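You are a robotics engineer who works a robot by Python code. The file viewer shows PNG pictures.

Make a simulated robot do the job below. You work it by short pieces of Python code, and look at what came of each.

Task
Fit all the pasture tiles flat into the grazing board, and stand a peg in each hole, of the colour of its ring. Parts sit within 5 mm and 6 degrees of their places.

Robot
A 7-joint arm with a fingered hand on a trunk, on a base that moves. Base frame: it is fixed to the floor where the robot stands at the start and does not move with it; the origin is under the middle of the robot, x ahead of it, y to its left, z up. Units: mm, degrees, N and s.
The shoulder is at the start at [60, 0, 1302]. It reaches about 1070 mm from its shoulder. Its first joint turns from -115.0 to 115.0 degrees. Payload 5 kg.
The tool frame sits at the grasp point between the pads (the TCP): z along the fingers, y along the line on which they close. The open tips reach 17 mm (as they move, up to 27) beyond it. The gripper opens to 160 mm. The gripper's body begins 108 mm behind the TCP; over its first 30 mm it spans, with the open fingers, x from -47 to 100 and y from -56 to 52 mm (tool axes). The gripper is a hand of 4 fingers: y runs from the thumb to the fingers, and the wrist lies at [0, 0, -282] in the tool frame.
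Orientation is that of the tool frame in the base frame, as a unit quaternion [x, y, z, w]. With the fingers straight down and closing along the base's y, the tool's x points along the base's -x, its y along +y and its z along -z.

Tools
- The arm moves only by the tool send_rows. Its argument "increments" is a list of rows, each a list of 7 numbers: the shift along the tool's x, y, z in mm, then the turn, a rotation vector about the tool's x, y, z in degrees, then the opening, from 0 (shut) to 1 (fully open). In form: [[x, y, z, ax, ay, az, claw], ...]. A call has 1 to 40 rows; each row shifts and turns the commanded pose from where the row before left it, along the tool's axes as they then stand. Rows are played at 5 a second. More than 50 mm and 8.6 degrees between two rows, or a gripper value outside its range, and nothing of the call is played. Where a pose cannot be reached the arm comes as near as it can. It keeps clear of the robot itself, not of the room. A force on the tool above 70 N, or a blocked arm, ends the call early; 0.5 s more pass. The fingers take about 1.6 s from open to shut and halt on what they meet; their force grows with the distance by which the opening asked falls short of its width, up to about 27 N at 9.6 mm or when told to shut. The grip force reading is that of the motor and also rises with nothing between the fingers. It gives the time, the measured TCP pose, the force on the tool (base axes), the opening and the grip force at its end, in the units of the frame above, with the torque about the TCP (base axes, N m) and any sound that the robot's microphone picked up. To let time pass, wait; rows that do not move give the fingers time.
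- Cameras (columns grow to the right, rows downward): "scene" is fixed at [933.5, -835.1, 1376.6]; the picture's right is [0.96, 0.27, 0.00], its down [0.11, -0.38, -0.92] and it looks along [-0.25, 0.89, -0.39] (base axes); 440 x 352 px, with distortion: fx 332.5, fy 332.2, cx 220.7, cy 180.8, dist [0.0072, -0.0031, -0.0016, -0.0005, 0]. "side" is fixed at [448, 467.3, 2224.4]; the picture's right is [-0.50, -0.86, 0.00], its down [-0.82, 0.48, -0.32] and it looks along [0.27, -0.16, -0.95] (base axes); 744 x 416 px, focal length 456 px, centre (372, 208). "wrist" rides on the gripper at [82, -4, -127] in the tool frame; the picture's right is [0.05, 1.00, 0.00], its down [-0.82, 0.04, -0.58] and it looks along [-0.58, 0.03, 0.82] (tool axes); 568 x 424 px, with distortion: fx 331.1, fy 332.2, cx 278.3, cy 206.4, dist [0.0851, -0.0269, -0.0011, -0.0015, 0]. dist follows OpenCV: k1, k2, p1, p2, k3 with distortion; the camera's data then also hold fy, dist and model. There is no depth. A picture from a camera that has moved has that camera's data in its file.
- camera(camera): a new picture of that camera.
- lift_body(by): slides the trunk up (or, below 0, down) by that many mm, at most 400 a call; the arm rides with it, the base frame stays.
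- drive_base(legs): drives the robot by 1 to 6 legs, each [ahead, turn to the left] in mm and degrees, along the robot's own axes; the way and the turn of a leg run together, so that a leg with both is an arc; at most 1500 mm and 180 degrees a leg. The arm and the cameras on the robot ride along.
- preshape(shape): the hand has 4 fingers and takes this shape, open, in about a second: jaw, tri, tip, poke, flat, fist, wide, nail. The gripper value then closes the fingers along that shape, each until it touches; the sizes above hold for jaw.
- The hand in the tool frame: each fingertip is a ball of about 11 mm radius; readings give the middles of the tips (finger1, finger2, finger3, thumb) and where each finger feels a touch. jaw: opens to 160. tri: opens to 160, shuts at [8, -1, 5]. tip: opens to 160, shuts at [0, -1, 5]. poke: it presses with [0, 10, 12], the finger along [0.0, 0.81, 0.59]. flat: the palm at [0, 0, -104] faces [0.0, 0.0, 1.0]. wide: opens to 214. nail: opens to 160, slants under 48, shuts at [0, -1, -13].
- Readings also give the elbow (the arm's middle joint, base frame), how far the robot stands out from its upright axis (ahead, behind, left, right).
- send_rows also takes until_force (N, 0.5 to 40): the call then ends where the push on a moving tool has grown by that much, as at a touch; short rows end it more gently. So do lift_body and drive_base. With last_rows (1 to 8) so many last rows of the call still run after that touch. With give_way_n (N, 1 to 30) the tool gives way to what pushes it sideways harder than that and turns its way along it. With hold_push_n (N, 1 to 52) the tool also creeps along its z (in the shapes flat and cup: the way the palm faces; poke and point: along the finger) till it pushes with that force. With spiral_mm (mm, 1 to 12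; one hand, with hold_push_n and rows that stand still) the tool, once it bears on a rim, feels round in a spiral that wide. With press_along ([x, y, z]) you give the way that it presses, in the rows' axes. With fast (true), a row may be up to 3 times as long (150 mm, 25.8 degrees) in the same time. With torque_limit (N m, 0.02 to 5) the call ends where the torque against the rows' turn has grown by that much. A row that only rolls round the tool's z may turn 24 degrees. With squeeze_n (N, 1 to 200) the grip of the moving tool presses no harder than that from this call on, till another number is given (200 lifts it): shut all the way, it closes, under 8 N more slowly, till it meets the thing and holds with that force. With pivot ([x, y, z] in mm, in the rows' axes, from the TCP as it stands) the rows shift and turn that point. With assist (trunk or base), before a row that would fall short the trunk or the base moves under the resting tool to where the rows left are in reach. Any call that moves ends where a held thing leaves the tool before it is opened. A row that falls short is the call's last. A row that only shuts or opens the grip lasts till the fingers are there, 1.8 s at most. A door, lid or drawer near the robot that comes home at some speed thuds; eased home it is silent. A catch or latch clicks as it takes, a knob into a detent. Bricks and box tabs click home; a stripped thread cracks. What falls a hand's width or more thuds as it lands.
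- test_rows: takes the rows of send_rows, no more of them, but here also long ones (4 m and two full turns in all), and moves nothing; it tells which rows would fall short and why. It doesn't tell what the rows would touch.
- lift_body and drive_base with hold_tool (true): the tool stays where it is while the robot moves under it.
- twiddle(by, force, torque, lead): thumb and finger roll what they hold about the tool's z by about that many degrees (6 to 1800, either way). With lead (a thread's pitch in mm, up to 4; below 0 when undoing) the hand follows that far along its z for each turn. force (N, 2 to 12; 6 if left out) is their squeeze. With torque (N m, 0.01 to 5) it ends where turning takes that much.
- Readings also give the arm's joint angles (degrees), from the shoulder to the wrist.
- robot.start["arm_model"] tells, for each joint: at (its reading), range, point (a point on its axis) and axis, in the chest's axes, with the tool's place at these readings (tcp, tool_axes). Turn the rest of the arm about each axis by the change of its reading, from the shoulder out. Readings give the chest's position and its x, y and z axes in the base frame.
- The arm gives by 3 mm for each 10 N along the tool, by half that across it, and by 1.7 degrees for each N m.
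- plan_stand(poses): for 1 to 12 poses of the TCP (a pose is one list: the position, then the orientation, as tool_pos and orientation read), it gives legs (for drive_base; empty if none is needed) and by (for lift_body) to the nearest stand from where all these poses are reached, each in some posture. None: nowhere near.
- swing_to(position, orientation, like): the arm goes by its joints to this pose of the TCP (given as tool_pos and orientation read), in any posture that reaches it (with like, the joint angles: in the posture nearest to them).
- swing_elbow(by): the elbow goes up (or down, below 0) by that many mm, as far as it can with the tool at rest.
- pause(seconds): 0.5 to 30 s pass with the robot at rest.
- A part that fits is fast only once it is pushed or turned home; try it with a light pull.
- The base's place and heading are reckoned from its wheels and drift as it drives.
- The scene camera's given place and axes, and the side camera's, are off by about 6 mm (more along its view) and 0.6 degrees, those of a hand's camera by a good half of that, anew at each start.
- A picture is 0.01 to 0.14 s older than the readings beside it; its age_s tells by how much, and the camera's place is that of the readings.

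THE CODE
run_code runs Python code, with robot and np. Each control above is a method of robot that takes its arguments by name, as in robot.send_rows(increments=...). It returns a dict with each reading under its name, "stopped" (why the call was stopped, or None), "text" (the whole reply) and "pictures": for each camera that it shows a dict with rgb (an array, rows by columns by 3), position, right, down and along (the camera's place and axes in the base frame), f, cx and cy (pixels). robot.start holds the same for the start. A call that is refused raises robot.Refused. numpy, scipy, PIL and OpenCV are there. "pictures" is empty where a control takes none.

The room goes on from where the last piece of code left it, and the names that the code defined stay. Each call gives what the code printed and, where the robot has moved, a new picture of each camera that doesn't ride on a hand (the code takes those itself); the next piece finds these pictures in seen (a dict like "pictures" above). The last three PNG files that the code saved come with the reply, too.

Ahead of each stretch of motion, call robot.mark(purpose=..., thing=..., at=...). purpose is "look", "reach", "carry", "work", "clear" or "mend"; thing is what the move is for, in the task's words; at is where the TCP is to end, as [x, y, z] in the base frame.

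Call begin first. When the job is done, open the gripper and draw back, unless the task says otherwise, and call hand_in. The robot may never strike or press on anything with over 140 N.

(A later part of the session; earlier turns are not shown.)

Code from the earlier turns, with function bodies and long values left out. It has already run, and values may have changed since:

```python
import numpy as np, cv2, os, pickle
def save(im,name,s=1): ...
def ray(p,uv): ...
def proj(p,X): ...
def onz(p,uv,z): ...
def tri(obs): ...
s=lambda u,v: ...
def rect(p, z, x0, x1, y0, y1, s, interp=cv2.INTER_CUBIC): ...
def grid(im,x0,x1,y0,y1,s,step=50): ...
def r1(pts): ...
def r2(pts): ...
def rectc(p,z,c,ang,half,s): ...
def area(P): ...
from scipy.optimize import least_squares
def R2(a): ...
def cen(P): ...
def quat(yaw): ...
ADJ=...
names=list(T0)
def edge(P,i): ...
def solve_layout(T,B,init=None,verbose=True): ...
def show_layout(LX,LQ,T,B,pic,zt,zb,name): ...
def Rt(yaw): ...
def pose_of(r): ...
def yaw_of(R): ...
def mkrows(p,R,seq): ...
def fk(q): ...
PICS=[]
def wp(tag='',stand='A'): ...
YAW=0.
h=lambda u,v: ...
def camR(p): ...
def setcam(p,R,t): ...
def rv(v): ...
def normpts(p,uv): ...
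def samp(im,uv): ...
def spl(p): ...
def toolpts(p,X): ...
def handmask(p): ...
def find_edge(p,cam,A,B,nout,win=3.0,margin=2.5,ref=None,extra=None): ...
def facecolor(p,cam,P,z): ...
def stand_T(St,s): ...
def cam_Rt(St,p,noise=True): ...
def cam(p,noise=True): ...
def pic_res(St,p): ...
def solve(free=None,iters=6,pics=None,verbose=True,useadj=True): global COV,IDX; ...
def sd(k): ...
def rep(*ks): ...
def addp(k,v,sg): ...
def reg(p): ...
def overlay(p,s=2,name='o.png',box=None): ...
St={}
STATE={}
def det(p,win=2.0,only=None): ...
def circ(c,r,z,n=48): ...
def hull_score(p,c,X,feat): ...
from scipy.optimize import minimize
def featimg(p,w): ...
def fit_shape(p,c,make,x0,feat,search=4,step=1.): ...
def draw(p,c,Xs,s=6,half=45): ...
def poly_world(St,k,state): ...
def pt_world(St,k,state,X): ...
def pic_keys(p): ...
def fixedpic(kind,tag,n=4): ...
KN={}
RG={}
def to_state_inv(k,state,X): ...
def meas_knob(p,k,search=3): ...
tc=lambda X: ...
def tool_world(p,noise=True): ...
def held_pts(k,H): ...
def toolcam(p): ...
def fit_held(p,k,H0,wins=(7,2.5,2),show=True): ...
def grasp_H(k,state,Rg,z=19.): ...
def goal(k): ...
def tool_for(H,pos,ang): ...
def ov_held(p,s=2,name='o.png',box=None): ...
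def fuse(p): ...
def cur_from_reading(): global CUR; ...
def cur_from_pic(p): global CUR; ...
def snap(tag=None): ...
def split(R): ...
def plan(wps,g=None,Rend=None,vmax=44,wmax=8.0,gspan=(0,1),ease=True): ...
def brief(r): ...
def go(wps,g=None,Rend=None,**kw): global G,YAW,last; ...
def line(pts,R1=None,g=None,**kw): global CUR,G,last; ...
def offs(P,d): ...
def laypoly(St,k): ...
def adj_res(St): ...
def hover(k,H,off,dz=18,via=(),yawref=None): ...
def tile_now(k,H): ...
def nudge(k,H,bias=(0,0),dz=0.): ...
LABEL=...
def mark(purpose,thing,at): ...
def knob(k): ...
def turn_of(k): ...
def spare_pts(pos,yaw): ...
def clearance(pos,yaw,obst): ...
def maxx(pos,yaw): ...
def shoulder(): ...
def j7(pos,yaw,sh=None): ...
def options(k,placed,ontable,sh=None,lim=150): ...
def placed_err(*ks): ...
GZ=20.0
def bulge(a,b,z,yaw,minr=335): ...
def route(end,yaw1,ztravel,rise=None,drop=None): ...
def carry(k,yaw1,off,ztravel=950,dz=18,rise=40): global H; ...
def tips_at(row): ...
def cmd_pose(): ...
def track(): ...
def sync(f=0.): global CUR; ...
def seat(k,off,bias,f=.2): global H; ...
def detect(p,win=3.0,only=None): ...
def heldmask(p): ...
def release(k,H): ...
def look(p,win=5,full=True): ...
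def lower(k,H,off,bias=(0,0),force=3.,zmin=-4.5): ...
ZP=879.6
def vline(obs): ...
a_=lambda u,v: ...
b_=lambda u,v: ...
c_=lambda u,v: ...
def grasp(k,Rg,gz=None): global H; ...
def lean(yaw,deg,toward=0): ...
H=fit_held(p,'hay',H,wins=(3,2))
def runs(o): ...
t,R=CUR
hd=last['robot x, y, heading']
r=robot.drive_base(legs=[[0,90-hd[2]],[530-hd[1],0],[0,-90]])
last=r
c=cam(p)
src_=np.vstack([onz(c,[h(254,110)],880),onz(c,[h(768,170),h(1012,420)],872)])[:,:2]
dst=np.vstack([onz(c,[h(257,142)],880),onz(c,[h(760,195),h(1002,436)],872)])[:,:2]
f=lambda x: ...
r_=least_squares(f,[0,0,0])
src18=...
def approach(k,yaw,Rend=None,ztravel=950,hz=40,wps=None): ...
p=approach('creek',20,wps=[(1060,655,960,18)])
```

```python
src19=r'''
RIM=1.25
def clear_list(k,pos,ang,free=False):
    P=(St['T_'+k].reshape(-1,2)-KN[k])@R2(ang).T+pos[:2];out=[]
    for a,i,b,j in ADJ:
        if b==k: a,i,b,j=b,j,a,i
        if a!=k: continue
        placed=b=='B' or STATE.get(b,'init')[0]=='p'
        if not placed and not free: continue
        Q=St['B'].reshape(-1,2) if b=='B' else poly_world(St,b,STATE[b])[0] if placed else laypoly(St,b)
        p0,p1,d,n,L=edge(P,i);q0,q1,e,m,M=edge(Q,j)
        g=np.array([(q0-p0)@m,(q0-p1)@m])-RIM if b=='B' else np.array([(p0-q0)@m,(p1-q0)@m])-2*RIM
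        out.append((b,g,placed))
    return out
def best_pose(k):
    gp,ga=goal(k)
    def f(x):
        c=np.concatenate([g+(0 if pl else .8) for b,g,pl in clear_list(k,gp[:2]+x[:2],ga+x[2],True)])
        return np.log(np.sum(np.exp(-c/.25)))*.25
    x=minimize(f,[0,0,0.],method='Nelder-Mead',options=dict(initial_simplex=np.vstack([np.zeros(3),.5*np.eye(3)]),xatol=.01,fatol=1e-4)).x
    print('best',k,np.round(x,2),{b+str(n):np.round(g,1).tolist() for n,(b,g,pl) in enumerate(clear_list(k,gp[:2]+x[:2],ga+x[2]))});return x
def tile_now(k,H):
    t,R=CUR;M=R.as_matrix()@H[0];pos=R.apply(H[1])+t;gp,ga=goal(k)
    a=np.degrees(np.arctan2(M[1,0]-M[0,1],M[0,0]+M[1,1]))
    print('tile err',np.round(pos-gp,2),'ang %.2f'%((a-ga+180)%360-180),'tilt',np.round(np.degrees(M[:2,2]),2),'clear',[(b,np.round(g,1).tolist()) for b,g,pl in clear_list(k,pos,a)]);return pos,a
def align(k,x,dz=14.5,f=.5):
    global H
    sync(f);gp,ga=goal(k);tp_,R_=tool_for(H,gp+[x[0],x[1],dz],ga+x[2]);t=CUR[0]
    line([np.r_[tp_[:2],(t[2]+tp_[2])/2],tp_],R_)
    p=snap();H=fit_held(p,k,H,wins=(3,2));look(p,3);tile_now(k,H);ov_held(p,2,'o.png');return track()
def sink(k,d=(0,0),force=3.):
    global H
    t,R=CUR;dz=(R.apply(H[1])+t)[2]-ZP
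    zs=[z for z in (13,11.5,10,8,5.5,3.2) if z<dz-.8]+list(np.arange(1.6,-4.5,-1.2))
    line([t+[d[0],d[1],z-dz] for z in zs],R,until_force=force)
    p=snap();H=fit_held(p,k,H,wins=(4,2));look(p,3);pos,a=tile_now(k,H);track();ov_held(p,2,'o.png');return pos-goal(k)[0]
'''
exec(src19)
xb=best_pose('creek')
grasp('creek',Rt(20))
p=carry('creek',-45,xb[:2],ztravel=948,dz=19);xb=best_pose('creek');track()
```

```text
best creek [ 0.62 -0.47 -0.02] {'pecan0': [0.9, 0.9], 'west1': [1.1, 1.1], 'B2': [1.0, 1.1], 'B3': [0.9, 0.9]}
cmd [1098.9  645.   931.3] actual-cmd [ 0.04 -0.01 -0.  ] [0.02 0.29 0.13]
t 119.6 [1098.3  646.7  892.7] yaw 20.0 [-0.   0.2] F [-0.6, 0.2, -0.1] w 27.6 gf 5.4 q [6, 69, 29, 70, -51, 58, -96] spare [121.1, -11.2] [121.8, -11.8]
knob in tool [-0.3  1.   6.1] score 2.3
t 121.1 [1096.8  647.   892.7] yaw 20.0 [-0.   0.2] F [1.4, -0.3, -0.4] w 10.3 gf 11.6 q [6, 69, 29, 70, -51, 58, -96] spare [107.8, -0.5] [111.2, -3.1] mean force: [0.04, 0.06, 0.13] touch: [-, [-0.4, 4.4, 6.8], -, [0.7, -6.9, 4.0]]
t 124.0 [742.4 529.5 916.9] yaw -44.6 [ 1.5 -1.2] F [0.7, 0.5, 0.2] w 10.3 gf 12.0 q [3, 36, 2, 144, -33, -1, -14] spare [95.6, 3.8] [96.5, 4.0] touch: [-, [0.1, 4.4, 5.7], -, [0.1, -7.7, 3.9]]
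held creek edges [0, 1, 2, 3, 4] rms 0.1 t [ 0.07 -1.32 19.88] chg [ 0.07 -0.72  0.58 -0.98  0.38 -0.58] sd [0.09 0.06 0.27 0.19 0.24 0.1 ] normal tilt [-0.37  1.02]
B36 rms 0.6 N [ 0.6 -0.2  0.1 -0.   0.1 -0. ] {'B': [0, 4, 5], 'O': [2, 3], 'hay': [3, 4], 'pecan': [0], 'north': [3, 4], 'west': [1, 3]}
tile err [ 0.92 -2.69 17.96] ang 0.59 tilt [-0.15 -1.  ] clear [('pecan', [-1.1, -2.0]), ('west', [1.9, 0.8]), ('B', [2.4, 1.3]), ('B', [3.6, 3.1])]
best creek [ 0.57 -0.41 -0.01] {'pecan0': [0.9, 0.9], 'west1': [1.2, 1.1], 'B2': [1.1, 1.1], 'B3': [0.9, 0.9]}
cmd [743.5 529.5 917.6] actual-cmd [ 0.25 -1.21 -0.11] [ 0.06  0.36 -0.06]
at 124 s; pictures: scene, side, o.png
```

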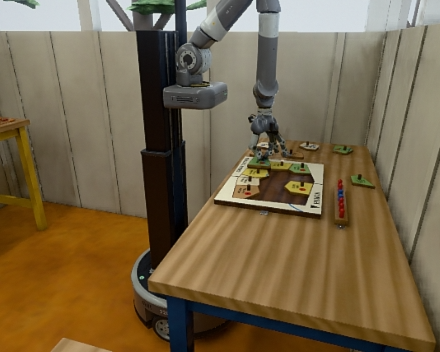

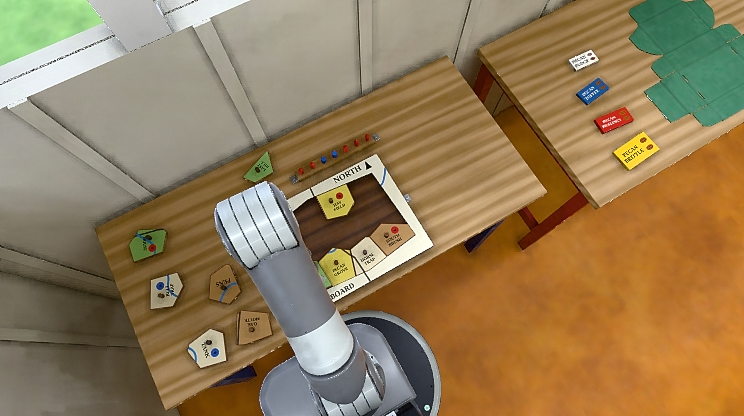

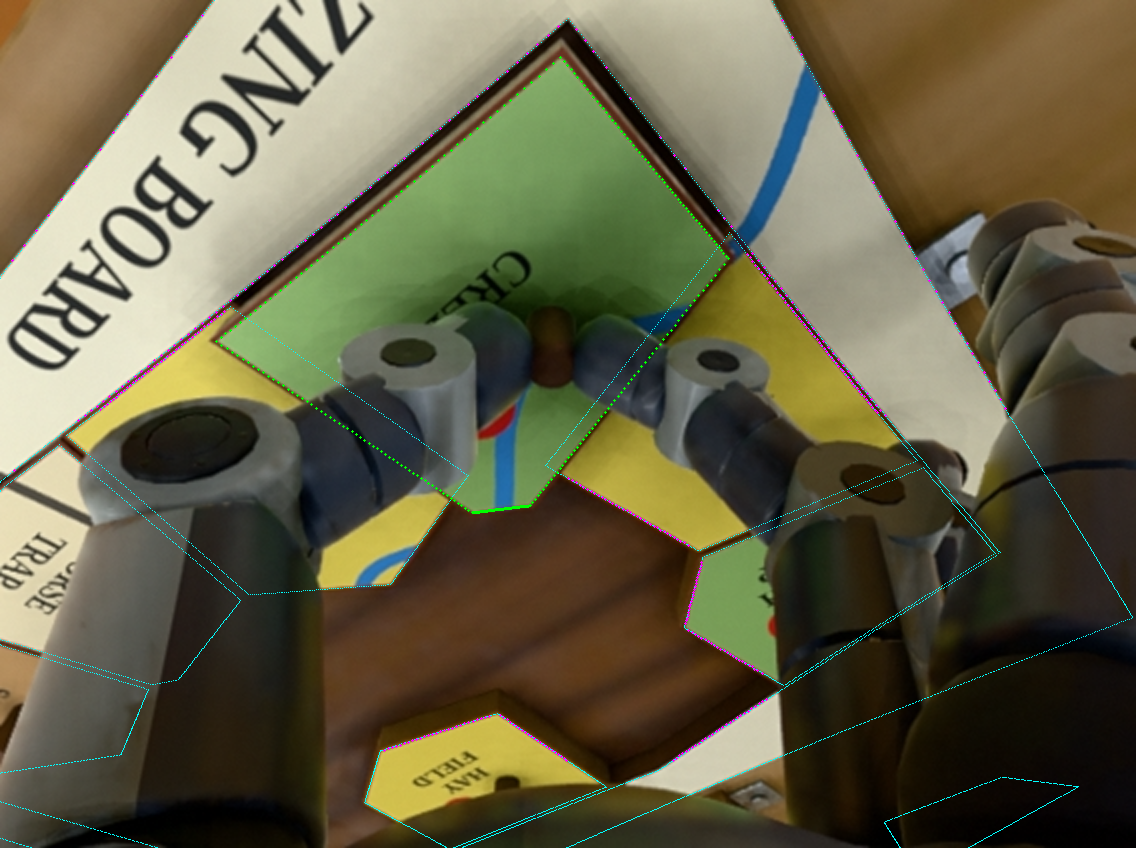

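```python
rep('zp','zb','S_B');ZP=float(St['zp'][0])
_=align('creek',xb,dz=14.5,f=.5)
```

```text
zp [879.67] +- [0.57]
zb [879.74] +- [0.56]
S_B [12.45 -0.23  0.37  0.06 -0.01 -0.03] +- [0.42 0.37 0.07 0.4  0.06 0.06]
cmd [743.5 529.5 917.6] actual-cmd [ 0.25 -1.21 -0.11] [ 0.06  0.36 -0.06]
t 124.8 [743.4 531.2 915.2] yaw -44.9 [ 0.3 -0.9] F [0.1, 0.4, -0.5] w 10.3 gf 11.8 q [-1, 37, 0, 144, -31, -1, -13] spare [95.6, 3.8] [96.5, 4.0] touch: [-, [0.1, 4.9, 5.9], -, [-0.3, -6.8, 4.1]]
held creek edges [0, 1, 2, 3, 4] rms 0.1 t [ 0.2  -1.26 19.98] chg [0.13 0.06 0.1  0.02 0.14 0.04] sd [0.09 0.06 0.27 0.19 0.24 0.1 ] normal tilt [-0.51  1.04]
B37 rms 0.4 N [-0.4 -0.4 -0.5  0.   0.  -0.1] {'B': [0, 4, 5], 'O': [2, 3], 'hay': [3, 4], 'pecan': [0], 'north': [3, 4], 'west': [1, 3]}
tile err [ 0.12 -0.23 14.38] ang 0.09 tilt [0.14 0.07] clear [('pecan', [1.1, 1.0]), ('west', [1.6, 1.4]), ('B', [0.7, 0.6]), ('B', [0.8, 0.7])]
cmd [743.4 531.2 913.9] actual-cmd [-0.23 -0.24  0.19] [-0.13  0.21  0.12]
at 125 s; pictures: scene, side, o.png
```

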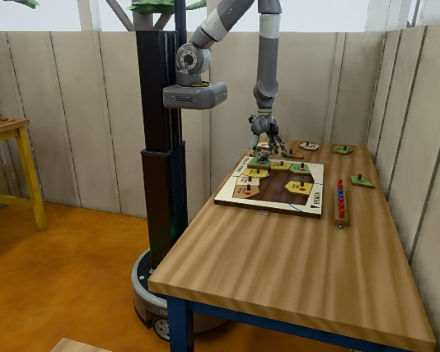

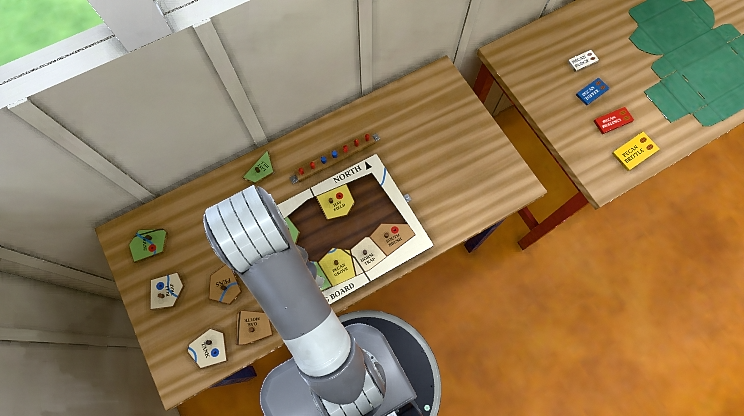

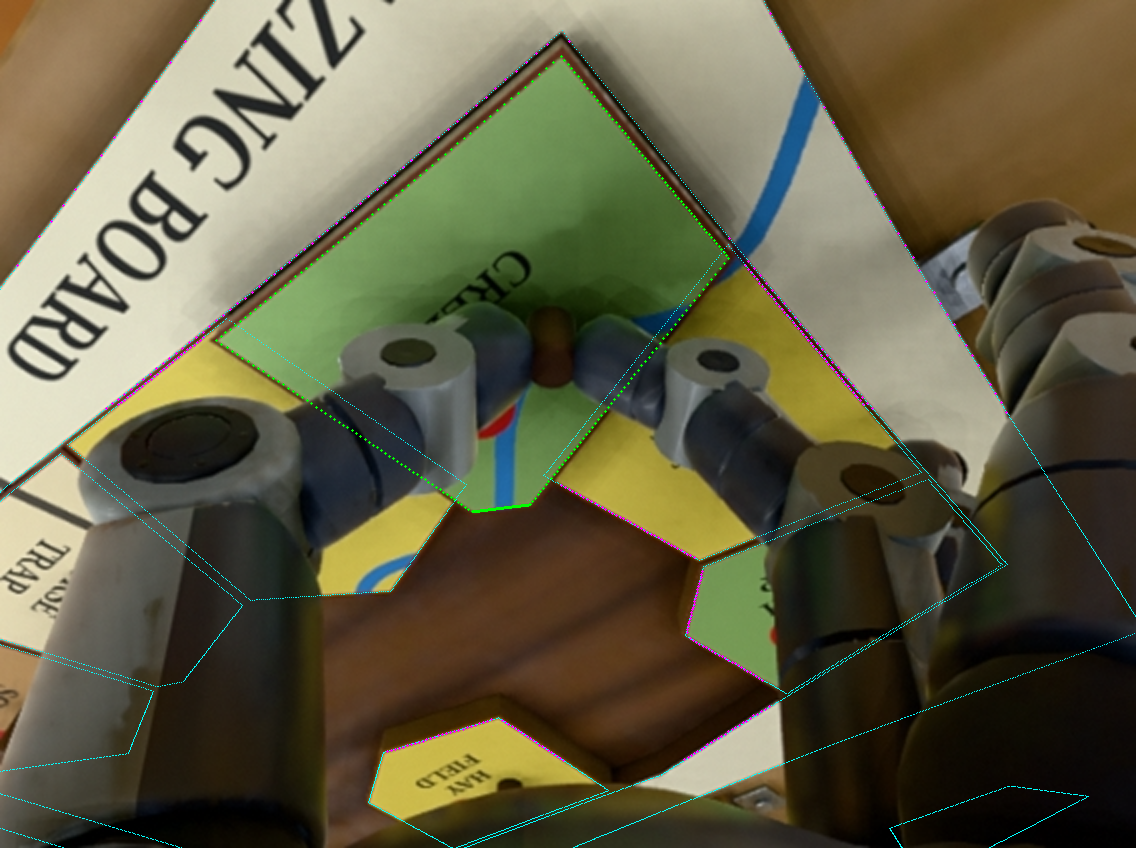

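```python
e=sink('creek',(.3,-.2))
```

```text
t 127.4 [744.  531.9 899. ] yaw -44.9 [ 0.3 -0.9] F [0.3, -0.1, 0.2] w 10.4 gf 11.6 q [-3, 40, -2, 143, -30, -4, -12] spare [95.6, 3.8] [96.5, 4.0] touch: [-, [-0.1, 5.1, 6.3], -, [0.4, -6.3, 2.8]] stopped in row 11: the force on the tool changed by as much as was asked; the commanded pose now lies on the row's line, as far along as the tool got
held creek edges [0, 1, 2, 3, 4] rms 0.0 t [ 0.13 -1.14 19.8 ] chg [-0.07  0.12 -0.17 -0.18  0.07  0.02] sd [0.09 0.06 0.27 0.19 0.24 0.1 ] normal tilt [-0.59  0.86]
B38 rms 0.4 N [-0.7 -0.3  0.4 -0.   0.  -0. ] {'B': [0, 4, 5], 'O': [2, 3], 'hay': [3, 4], 'pecan': [0, 1], 'north': [0, 3, 4], 'west': [0, 1, 3]}
tile err [ 0.81  0.37 -0.24] ang 0.10 tilt [ 0.05 -0.07] clear [('pecan', [1.7, 1.6]), ('west', [0.8, 0.6]), ('B', [1.4, 1.2]), ('B', [0.2, 0.1])]
cmd [743.5 531.2 899.1] actual-cmd [0.21 0.38 0.11] [-0.16  0.18  0.14]
at 127 s; pictures: scene, side, o.png
```

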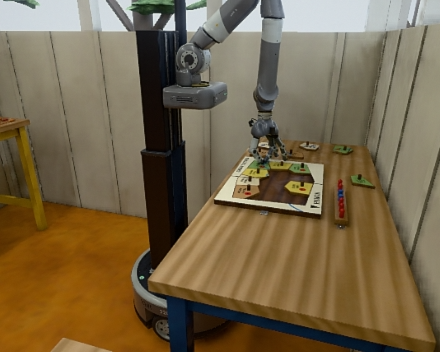

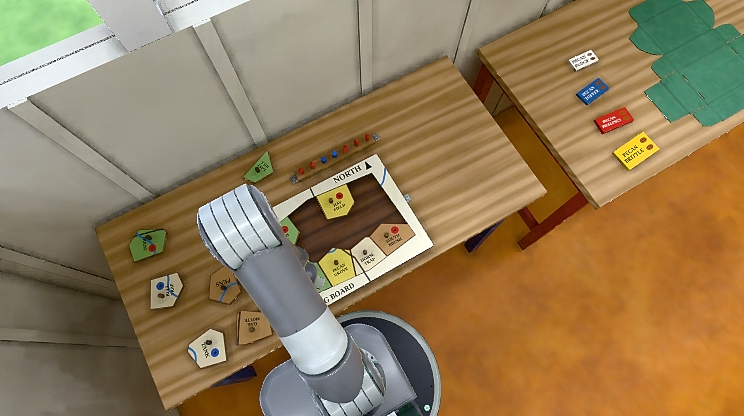

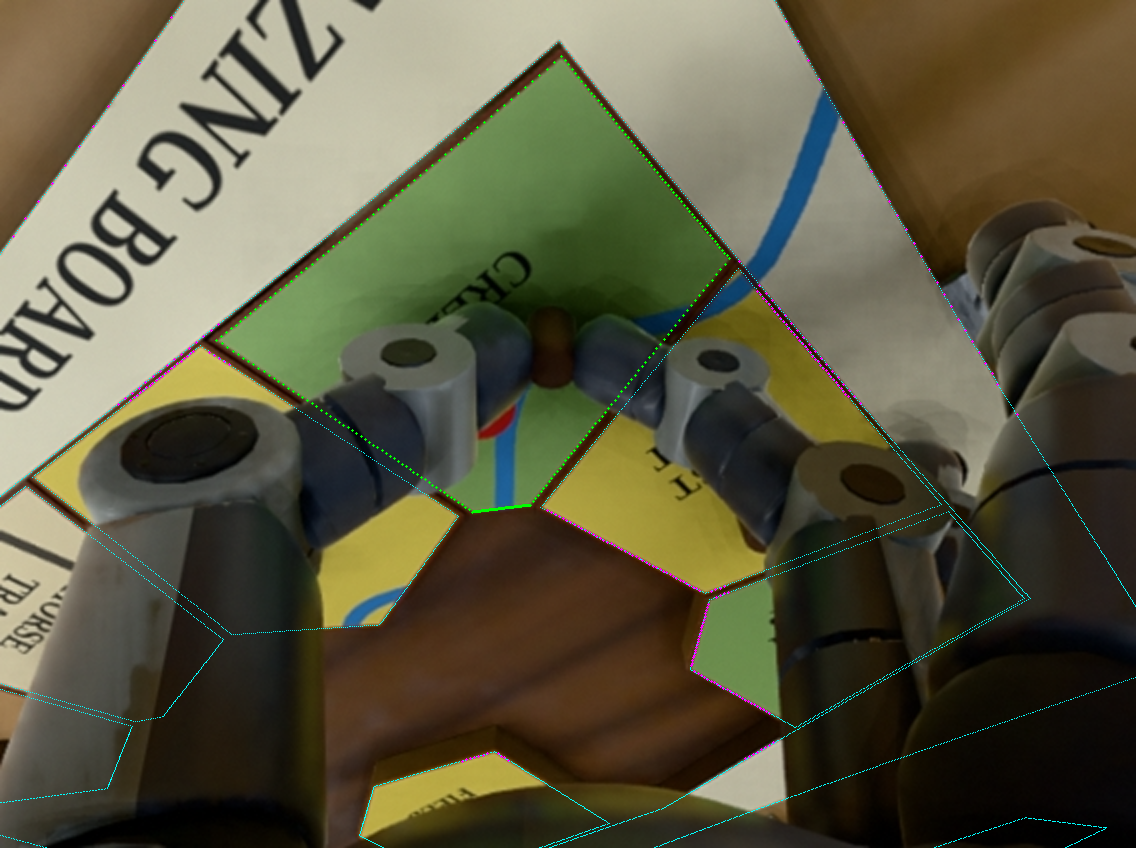

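```python
p=release('creek',H)
p=approach('east',0,ztravel=945)
```

```text
t 129.1 [743.7 530.9 903.4] yaw -45.0 [ 0.4 -0.9] F [0.8, 0.4, 0.0] w 29.3 gf 0.1 q [-3, 39, -2, 143, -30, -3, -13] spare [124.8, -15.4] [124.4, -15.4]
B39 rms 0.4 N [ 0.5  0.2  0.1 -0.1 -0.  -0. ] {'B': [0, 4, 5], 'O': [2, 3], 'hay': [3, 4], 'pecan': [0, 1, 2], 'north': [0, 3, 4], 'west': [0, 1, 2, 3], 'creek': [0, 1, 2, 3, 4]}
creek off its place [0.82 0.44 0.07] sd [0.32 0.33 0.12]
t 131.8 [1134.8  489.1  932.3] yaw -0.1 [0.3 0.2] F [0.2, 0.1, -0.4] w 46.0 gf 0.0 q [17, 68, 27, 63, -48, 65, -96] spare [123.4, -15.0] [125.1, -14.7]
B40 rms 0.3 N [ 0.1 -0.  -0.2 -0.   0.   0. ] {'east': [0, 1, 2, 3]}
east knob [1135.85  491.56] moved [-0.85  1.17] score 4.0
at 132 s; pictures: scene, side, o.png
```

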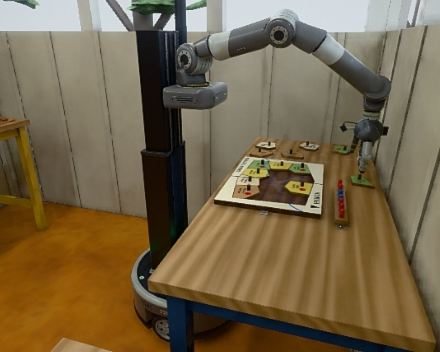

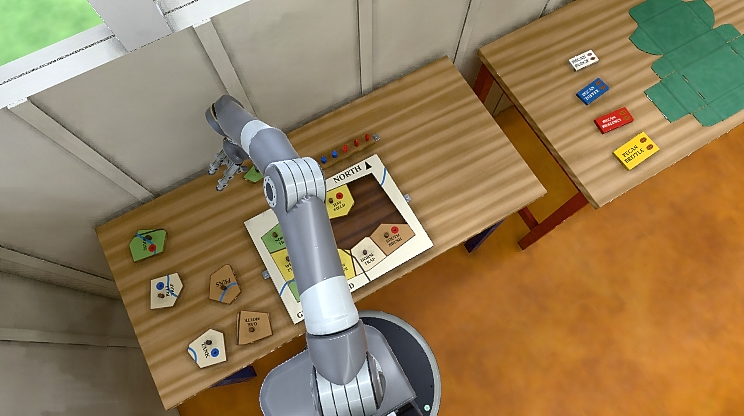

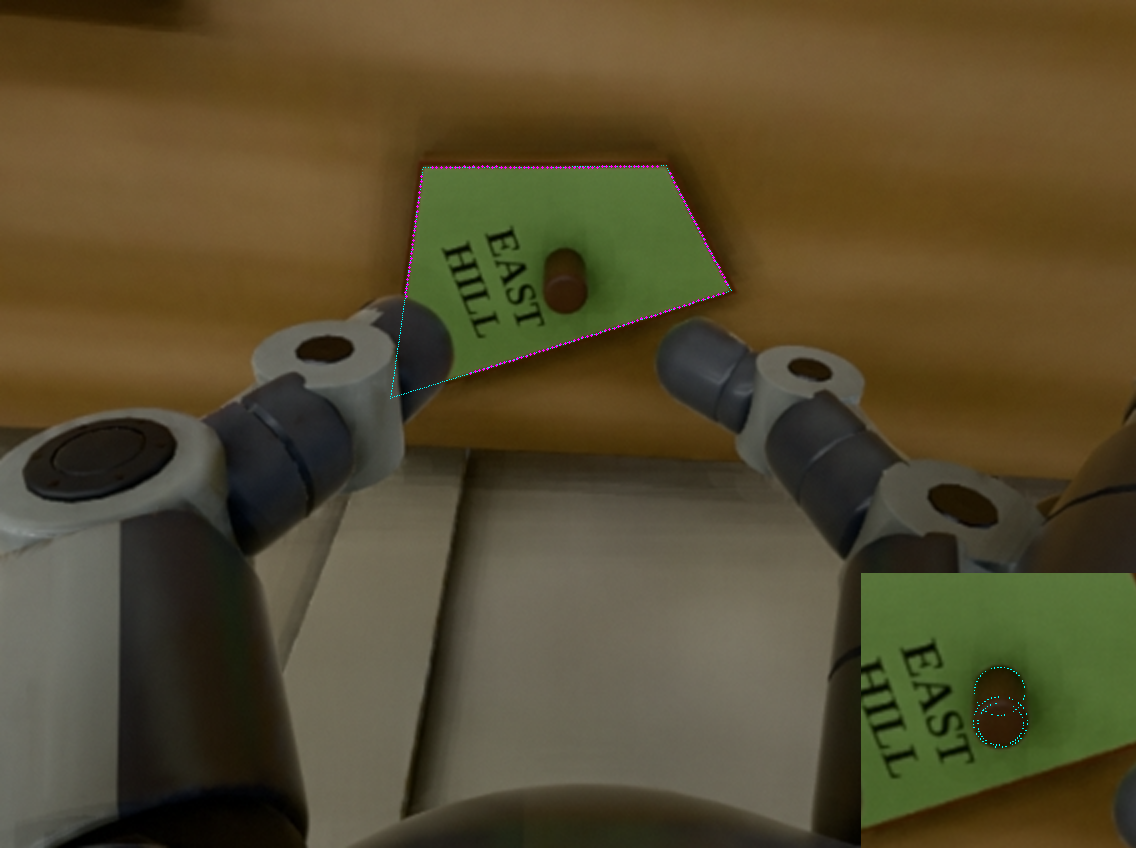

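```python
grasp('east',Rt(0))
p=carry('east',-110,(4,1.8),ztravel=965,rise=45);rep('S_B','L_east');best_pose('east')
```

```text
cmd [1136.   488.4  933. ] actual-cmd [-0.8   0.28 -1.02] [0.12 0.38 0.07]
t 133.5 [1135.5  492.3  891.3] yaw -0.2 [ 0.2 -0.1] F [0.3, 0.3, 0.6] w 24.9 gf 0.0 q [16, 72, 26, 62, -48, 62, -94] spare [118.6, -9.6] [122.7, -12.7]
knob in tool [ 0.7 -0.4  5.6] score 2.8
t 135.0 [1135.5  492.3  891.5] yaw -0.2 [ 0.2 -0.1] F [0.5, 0.4, -0.3] w 7.6 gf 12.1 q [16, 72, 26, 62, -48, 62, -94] spare [109.9, -2.4] [111.6, -4.7] mean force: [-0.04, -0.14, 0.12] touch: [-, [0.0, 5.5, 5.6], -, [-0.2, -6.5, 4.1]]
t 138.8 [816.1 200.8 918.9] yaw -110.2 [-0.7 -2. ] F [0.3, 0.4, -0.5] w 7.4 gf 12.0 q [46, 45, 6, 112, -16, 25, -19] spare [94.8, 5.1] [94.6, 3.9] touch: [-, [-0.5, 4.5, 6.1], -, [0.6, -6.9, 3.8]]
held east edges [0, 1, 2, 3] rms 0.1 t [ 0.24 -1.68 20.34] chg [ 0.24 -1.08  1.04  0.29  0.76 -1.31] sd [0.11 0.09 0.27 0.94 0.37 0.28] normal tilt [-0.71  2.3 ]
B41 rms 0.3 N [-1.1  0.3 -0.1  0.1  0.1  0.1] {'B': [2, 3], 'O': [1], 'winter': [0, 1, 2], 'horse': [3]}
tile err [ 1.36  2.83 18.23] ang 1.15 tilt [ 0.08 -0.79] clear [('winter', [1.4, -0.3]), ('B', [4.3, 1.9])]
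S_B [11.68 -0.35  0.31 -0.11  0.01 -0.01] +- [0.24 0.23 0.04 0.23 0.05 0.04]
L_east [ 803.63  197.55 -109.85] +- [0.29 0.43 0.15]
best east [ 1.    0.51 -0.02] {'winter0': [1.1, 1.0], 'B1': [1.0, 1.1]}
at 139 s; pictures: scene, side, o.png
```

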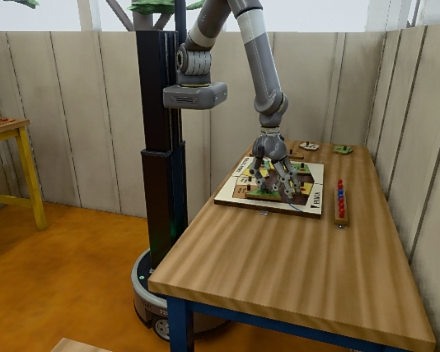

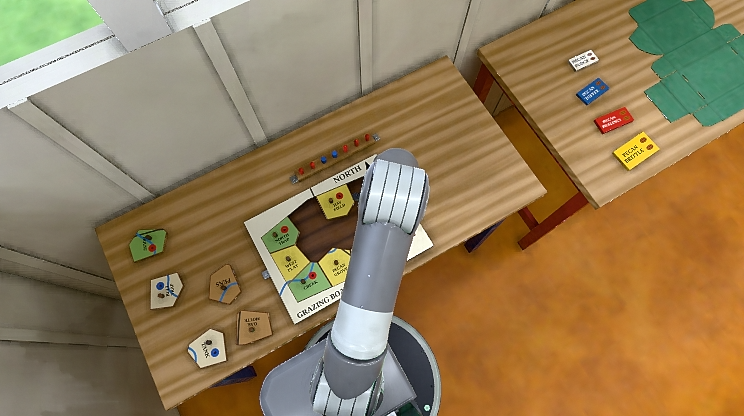

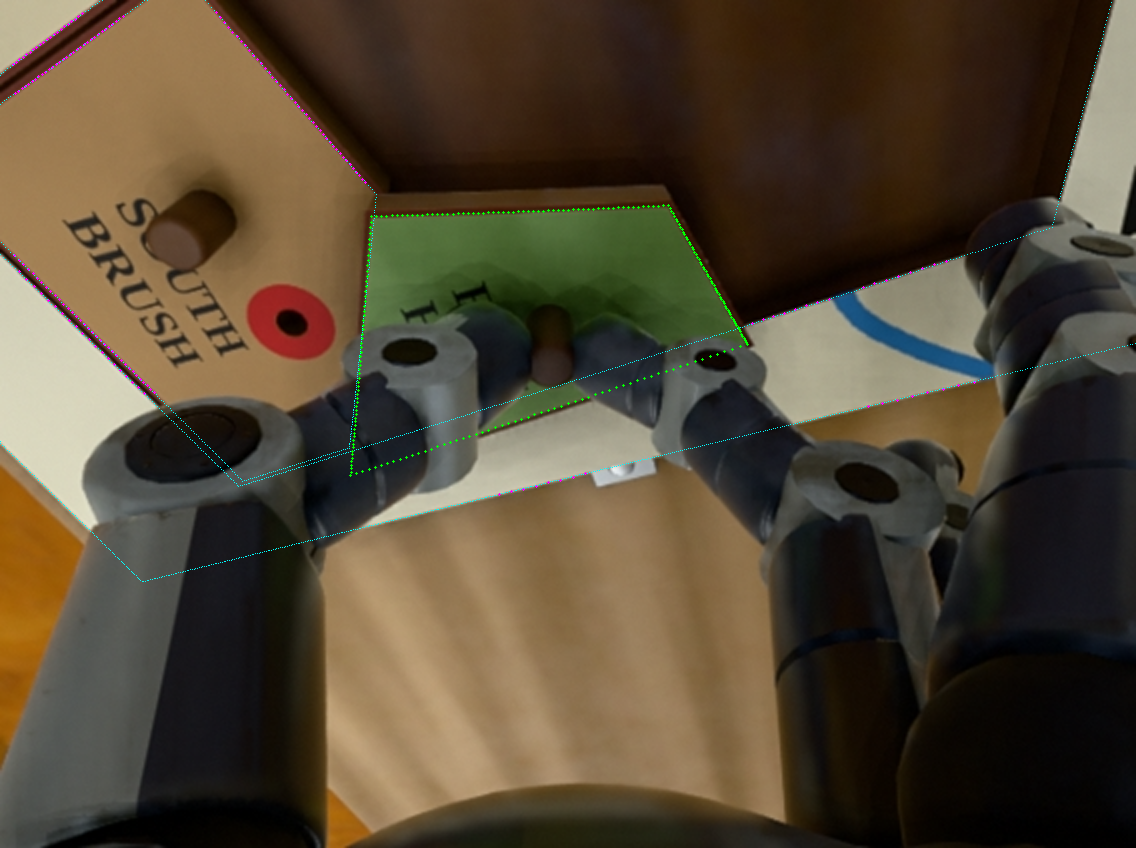

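```python
e=seat('east',(3,1.6),(0.,-.1),f=.5)
```

```text
cmd [816.  202.1 916.6] actual-cmd [-1.31 -0.3   1.69] [ 0.02  0.18 -0.07]
t 141.3 [814.2 199.8 899.3] yaw -111.0 [-1.2 -2.1] F [0.1, 0.8, 1.7] w 7.5 gf 12.4 q [45, 48, 5, 111, -16, 22, -18] spare [94.8, 5.1] [94.6, 3.9] touch: [-, [-0.2, 5.1, 5.8], -, [0.1, -6.7, 3.3]] stopped in row 10: the force on the tool changed by as much as was asked; the commanded pose now lies on the row's line, as far along as the tool got
held east edges [0, 1, 2, 3] rms 0.1 t [ 0.08 -1.65 20.09] chg [-0.16  0.03 -0.26  0.06 -0.14 -0.06] sd [0.11 0.09 0.27 0.94 0.37 0.27] normal tilt [-0.57  2.36]
B42 rms 0.2 N [ 0.2 -0.6  0.2 -0.   0.1 -0.1] {'B': [1, 2, 3], 'O': [1], 'winter': [0, 1, 2, 3]}
tile err [ 0.72 -0.28  0.1 ] ang 0.09 tilt [-0.02 -0.1 ] clear [('winter', [1.4, 1.1]), ('B', [0.4, 0.2])]
cmd [813.8 199.1 899.5] actual-cmd [ 0.22 -0.07  0.36] [ 0.21 -0.05  0.  ]
at 141 s; pictures: scene, side, o.png
```

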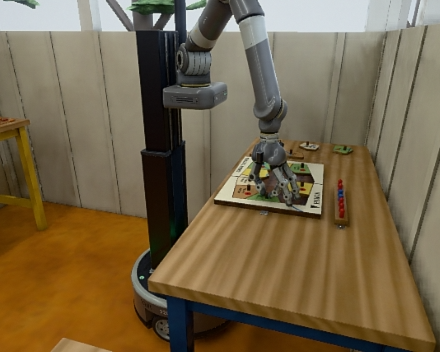

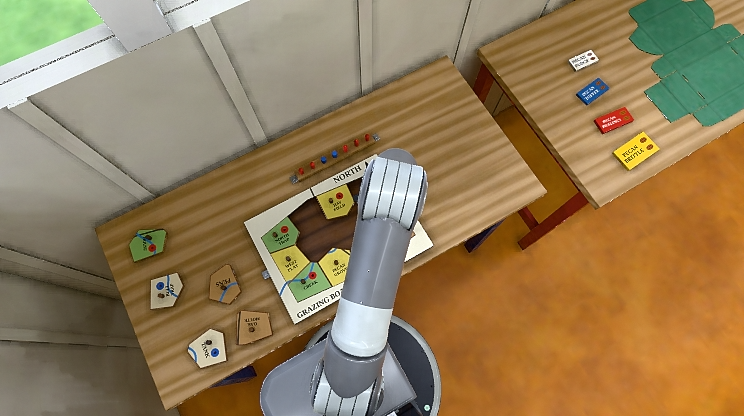

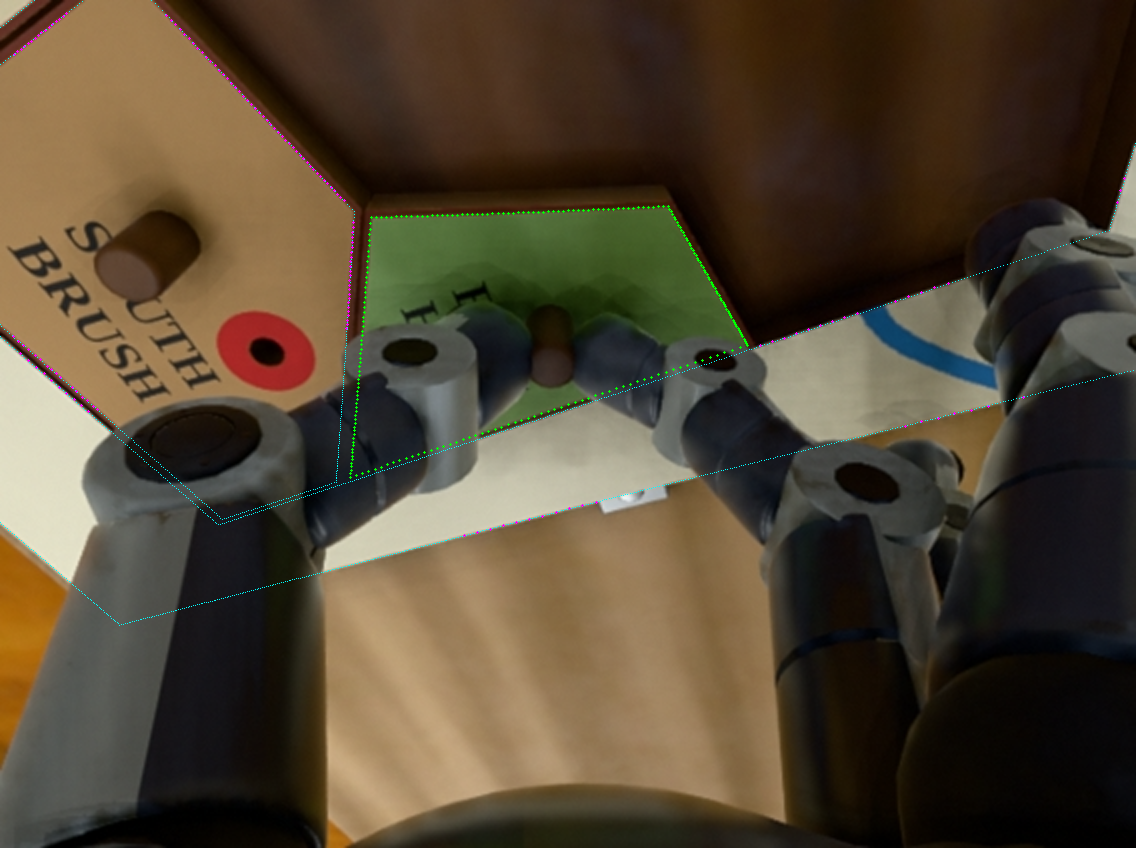

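```python
nudge('east',H,(-1.,-.3),0.1)
p=snap();H=fit_held(p,'east',H,wins=(3,2));look(p,3);tile_now('east',H)
p=release('east',H);print(np.round(pic_res(St,p),1));best_pose('plum');overlay(p,2,'o.png')
pl=[k for k in names if STATE.get(k,'i')[0]=='p'];tb=[k for k in names if k not in pl]
def spare_pts(pos,yaw):
    L=np.array([[x,y,0] for x in(-30,30) for y in(92,100,108,116)]);return Rt(yaw).apply(L)[:,:2]+np.array(pos)[:2]
for k in ['plum','spring','oak','tank','pens']:
    o=options(k,pl,tb);print(k,runs([x for x in o if min(x[2:4])>=10 and not x[4]]),'| >=4:',runs([x for x in o if min(x[2:4])>=4]));pl.append(k);tb.remove(k)
```

```text
t 142.1 [811.9 199.1 898.1] yaw -111.0 [-1.2 -2.1] F [-1.0, 0.6, 1.2] w 7.5 gf 11.5 q [45, 48, 5, 112, -16, 22, -18] spare [94.8, 5.1] [94.6, 3.9] touch: [-, [0.3, 4.2, 5.5], -, [-0.4, -6.5, 4.2]]
held east edges [0, 1, 2, 3] rms 0.1 t [ 0.06 -1.58 20.13] chg [-0.02  0.07  0.04 -0.09 -0.01  0.08] sd [0.11 0.09 0.27 0.94 0.37 0.27] normal tilt [-0.56  2.26]
B43 rms 0.2 N [ 0.1 -0.4  0.7  0.   0.1 -0.1] {'B': [1, 2, 3], 'O': [1], 'winter': [0, 1, 2, 3], 'horse': [3]}
tile err [-0.51 -0.36  0.11] ang 0.04 tilt [-0.12 -0.03] clear [('winter', [0.3, 0.2]), ('B', [0.3, 0.3])]
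t 143.8 [812.2 200.1 905.6] yaw -111.0 [-1.3 -2. ] F [-0.6, -0.4, -0.2] w 30.3 gf 0.1 q [45, 47, 5, 112, -16, 22, -18] spare [122.2, -12.5] [123.9, -13.3]
B44 rms 0.9 N [ 0.8 -0.2 -0.6 -0.   0.1 -0.1] {'B': [1, 2, 3], 'O': [1], 'winter': [0, 1, 2, 3], 'horse': [3], 'east': [0, 1, 2, 3]}
east off its place [-0.66 -0.4   0.03] sd [0.25 0.3  0.19]
[ 0.4  0.1  0.1  1.  -1.4 -1.7  0.7 -0.  -0.8 -1.1 -1.1 -1.5  0.3 -0.4
  0.4  1.1 -1.9 -1.8  0.2 -0.3 -0.1 -0.1 -0.1  0.2 -0.1 -0. ]
best plum [-0.65  0.49 -0.05] {'hay0': [1.3, 1.2], 'east1': [1.6, 1.6], 'B2': [1.2, 1.2], 'B3': [1.3, 1.4]}
plum [[-140, -50, -74], [15, 30, -74]] | >=4: [[-180, -175, -74], [-145, -45, -74], [-35, -30, -74], [-5, 0, -74], [15, 35, -74], [65, 70, -74]]
spring [[-180, -150, 107]] | >=4: [[-180, -150, 107]]
oak [[-85, -85, -158], [15, 20, -158], [45, 50, -158], [75, 95, -158]] | >=4: [[-90, -85, -158], [-55, -55, -158], [15, 20, -158], [45, 50, -158], [70, 95, -158], [-195, -195, 202], [-165, -160, 202]]
tank [[-175, -175, 94], [-85, -75, 94]] | >=4: [[-175, -170, 94], [-140, -135, 94], [-105, -105, 94], [-95, -70, 94]]
pens [[-85, -85, -169], [-30, -20, -169], [5, 15, -169]] | >=4: [[-90, -85, -169], [-50, -50, -169], [-35, -15, -169], [0, 20, -169], [50, 55, -169], [85, 85, -169], [-190, -185, 191]]
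at 144 s; pictures: scene, side, o.png
```

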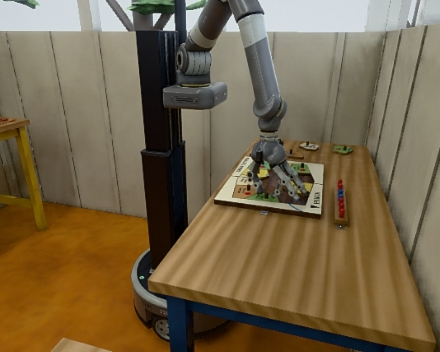

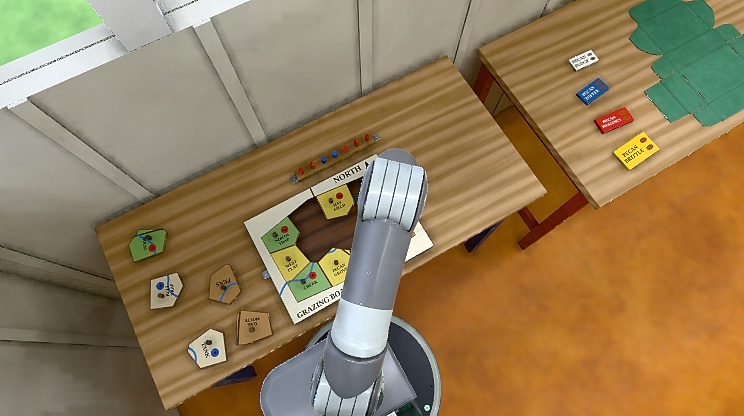

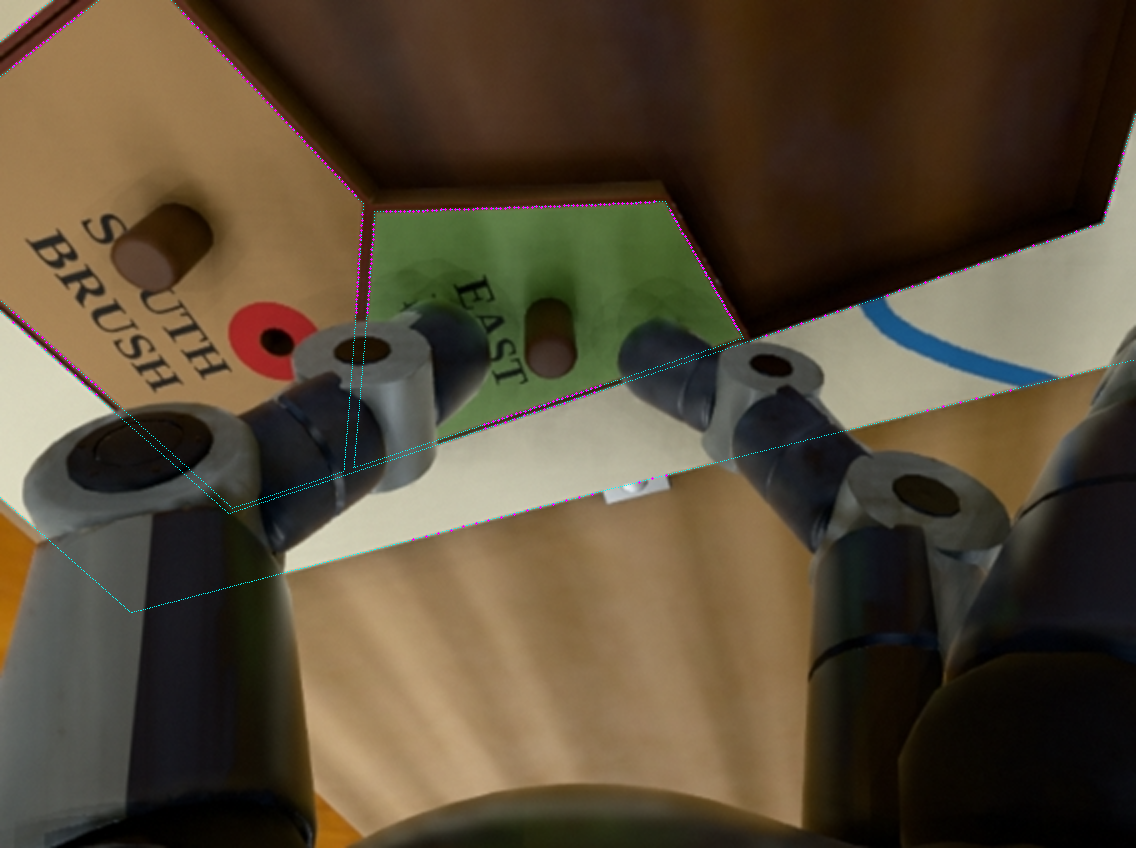

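```python
def restate(k,sg=.8):
    old=STATE[k];new='p%d'%len(PICS);addp('P_'+k+'_'+new,St['P_'+k+'_'+old],[sg,sg,sg]);STATE[k]=new
restate('winter');p['state']=dict(STATE);look(p,2);placed_err('winter','east')
p=approach('plum',-111,ztravel=945)
```

```text
B44 rms 0.2 N [ 0.4 -0.1 -0.5 -0.  -0.  -0.1] {'B': [1, 2, 3], 'O': [1], 'winter': [0, 1, 2, 3], 'horse': [3], 'east': [0, 1, 2, 3]}
winter off its place [ 0.27 -0.43  0.09] sd [0.25 0.25 0.22]
east off its place [-1.04 -0.34  0.07] sd [0.27 0.3  0.19]
t 147.9 [922.8 906.3 929.3] yaw -111.0 [-0.3 -0. ] F [-0.5, -0.2, 0.3] w 46.3 gf 0.0 q [-41, 55, -3, 87, -8, 45, 44] spare [125.4, -15.0] [125.4, -15.1]
B45 rms 0.2 N [ 0.1  0.3 -0.  -0.1  0.1  0.1] {'spring': [2, 3], 'plum': [0, 1, 2, 3, 4], 'pens': [0, 1, 2, 3, 4, 5]}
plum knob [916.69 908.04] moved [-2.99  0.71] score 5.1
   ring [948.55 902.61] moved [-2.37  1.5 ] score 8.3
at 148 s; pictures: scene, side, o.png
```

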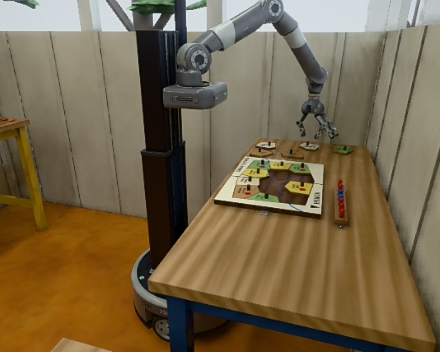

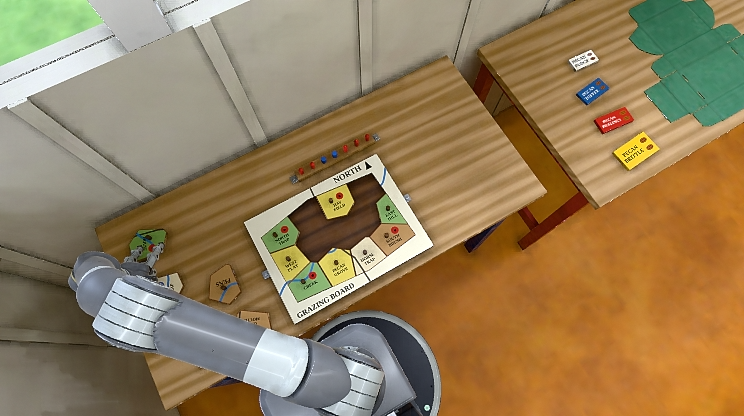

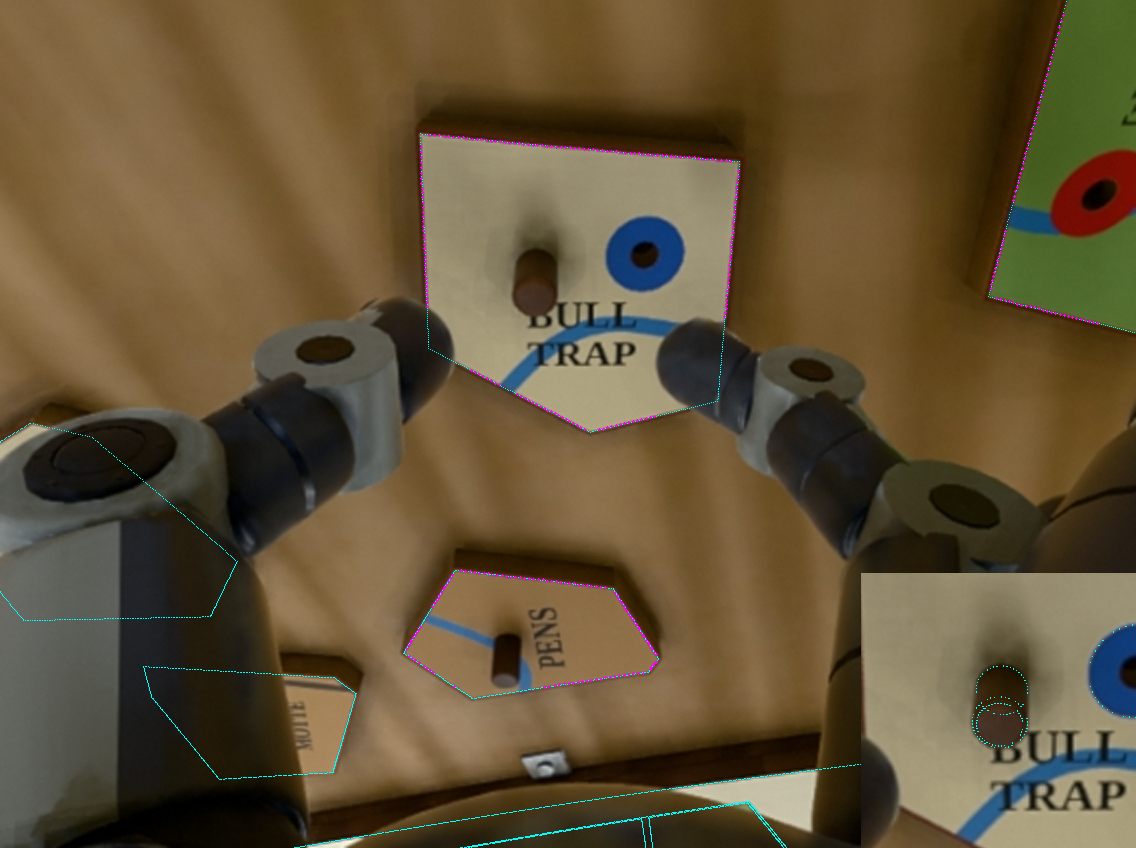

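```python
xb=best_pose('plum')
grasp('plum',Rt(-111))
p=carry('plum',-185,xb[:2],ztravel=950,dz=19);xb=best_pose('plum')
_=align('plum',xb,dz=14.5,f=.5)
```

```text
best plum [-0.72  0.43 -0.07] {'hay0': [1.2, 1.1], 'east1': [1.7, 1.8], 'B2': [1.1, 1.2], 'B3': [1.3, 1.4]}
cmd [921.4 906.7 929.4] actual-cmd [ 1.07  0.06 -0.59] [-0.26  0.08  0.2 ]
t 149.6 [916.9 909.  892.9] yaw -110.9 [-0.3 -0. ] F [0.8, 1.2, -0.6] w 27.2 gf 0.0 q [-41, 58, -3, 86, -7, 42, 46] spare [121.0, -11.9] [120.5, -11.5]
knob in tool [-0.2 -0.2  6.1] score 3.6
t 151.1 [916.9 909.1 892.6] yaw -111.0 [-0.3 -0. ] F [-0.2, -0.1, 0.1] w 8.5 gf 11.8 q [-41, 58, -3, 86, -7, 42, 46] spare [115.6, -6.3] [114.9, -5.7] mean force: [-0.04, -0.07, 0.13] touch: [-, [0.3, 6.6, 5.4], -, [-1.1, -6.7, 4.2]]
t 155.8 [909.6 238.8 917.3] yaw -184.3 [-2.1  0.2] F [-0.2, 0.0, 0.0] w 8.6 gf 12.1 q [18, 51, -16, 100, 12, 35, 39] spare [94.8, 3.5] [95.0, 4.5] touch: [-, [0.8, 6.3, 6.5], -, [-0.5, -5.6, 3.7]]
held plum edges [0, 1, 2, 3, 4] rms 0.2 t [-0.01 -0.5  20.01] chg [-0.01  0.1   0.71  1.88  1.37 -1.72] sd [0.13 0.1  0.31 0.5  0.16 0.15] normal tilt [-1.28  3.89]
B46 rms 0.8 N [-0.2  0.2  0.  -0.   0.  -0. ] {'B': [1, 2, 3], 'O': [1], 'hay': [0, 4], 'winter': [0, 1, 2, 3, 4], 'horse': [2, 3, 4], 'east': [1, 2]}
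tile err [-3.06  0.97 17.49] ang 1.94 tilt [-1.4  -1.63] clear [('hay', [1.9, -0.4]), ('east', [1.2, -0.3]), ('B', [2.8, 0.1]), ('B', [5.0, 2.1])]
best plum [-0.71  0.35 -0.08] {'hay0': [1.2, 1.1], 'east1': [1.7, 1.8], 'B2': [1.1, 1.2], 'B3': [1.4, 1.5]}
cmd [910.8 238.4 917.1] actual-cmd [-1.3   0.64  0.1 ] [-0.21  0.04  0.23]
t 157.4 [912.6 237.9 913.9] yaw -186.3 [-3.5  1.3] F [0.0, 0.1, -0.9] w 8.6 gf 12.3 q [15, 52, -18, 99, 11, 36, 42] spare [94.8, 3.5] [95.0, 4.5] touch: [-, [0.8, 7.1, 5.3], -, [-1.3, -6.8, 4.2]]
held plum edges [0, 1, 2, 3, 4] rms 0.1 t [-0.06 -0.54 20.01] chg [-0.05 -0.05  0.   -0.03  0.03 -0.02] sd [0.12 0.1  0.31 0.51 0.15 0.15] normal tilt [-1.3   3.87]
B47 rms 0.8 N [ 0.   0.5 -0.   0.   0.1  0. ] {'B': [1, 2, 3], 'O': [1], 'hay': [0, 4], 'winter': [0, 1, 2, 3, 4], 'horse': [1, 2, 3, 4], 'east': [1, 2]}
tile err [-0.57 -0.45 14.23] ang -0.03 tilt [-0.28 -0.23] clear [('hay', [2.0, 1.9]), ('east', [1.7, 1.7]), ('B', [0.3, 0.3]), ('B', [1.2, 1.3])]
cmd [913.1 239.  914.2] actual-cmd [-0.69 -0.97 -0.29] [ 0.14 -0.24  0.13]
at 157 s; pictures: scene, side, o.png
```

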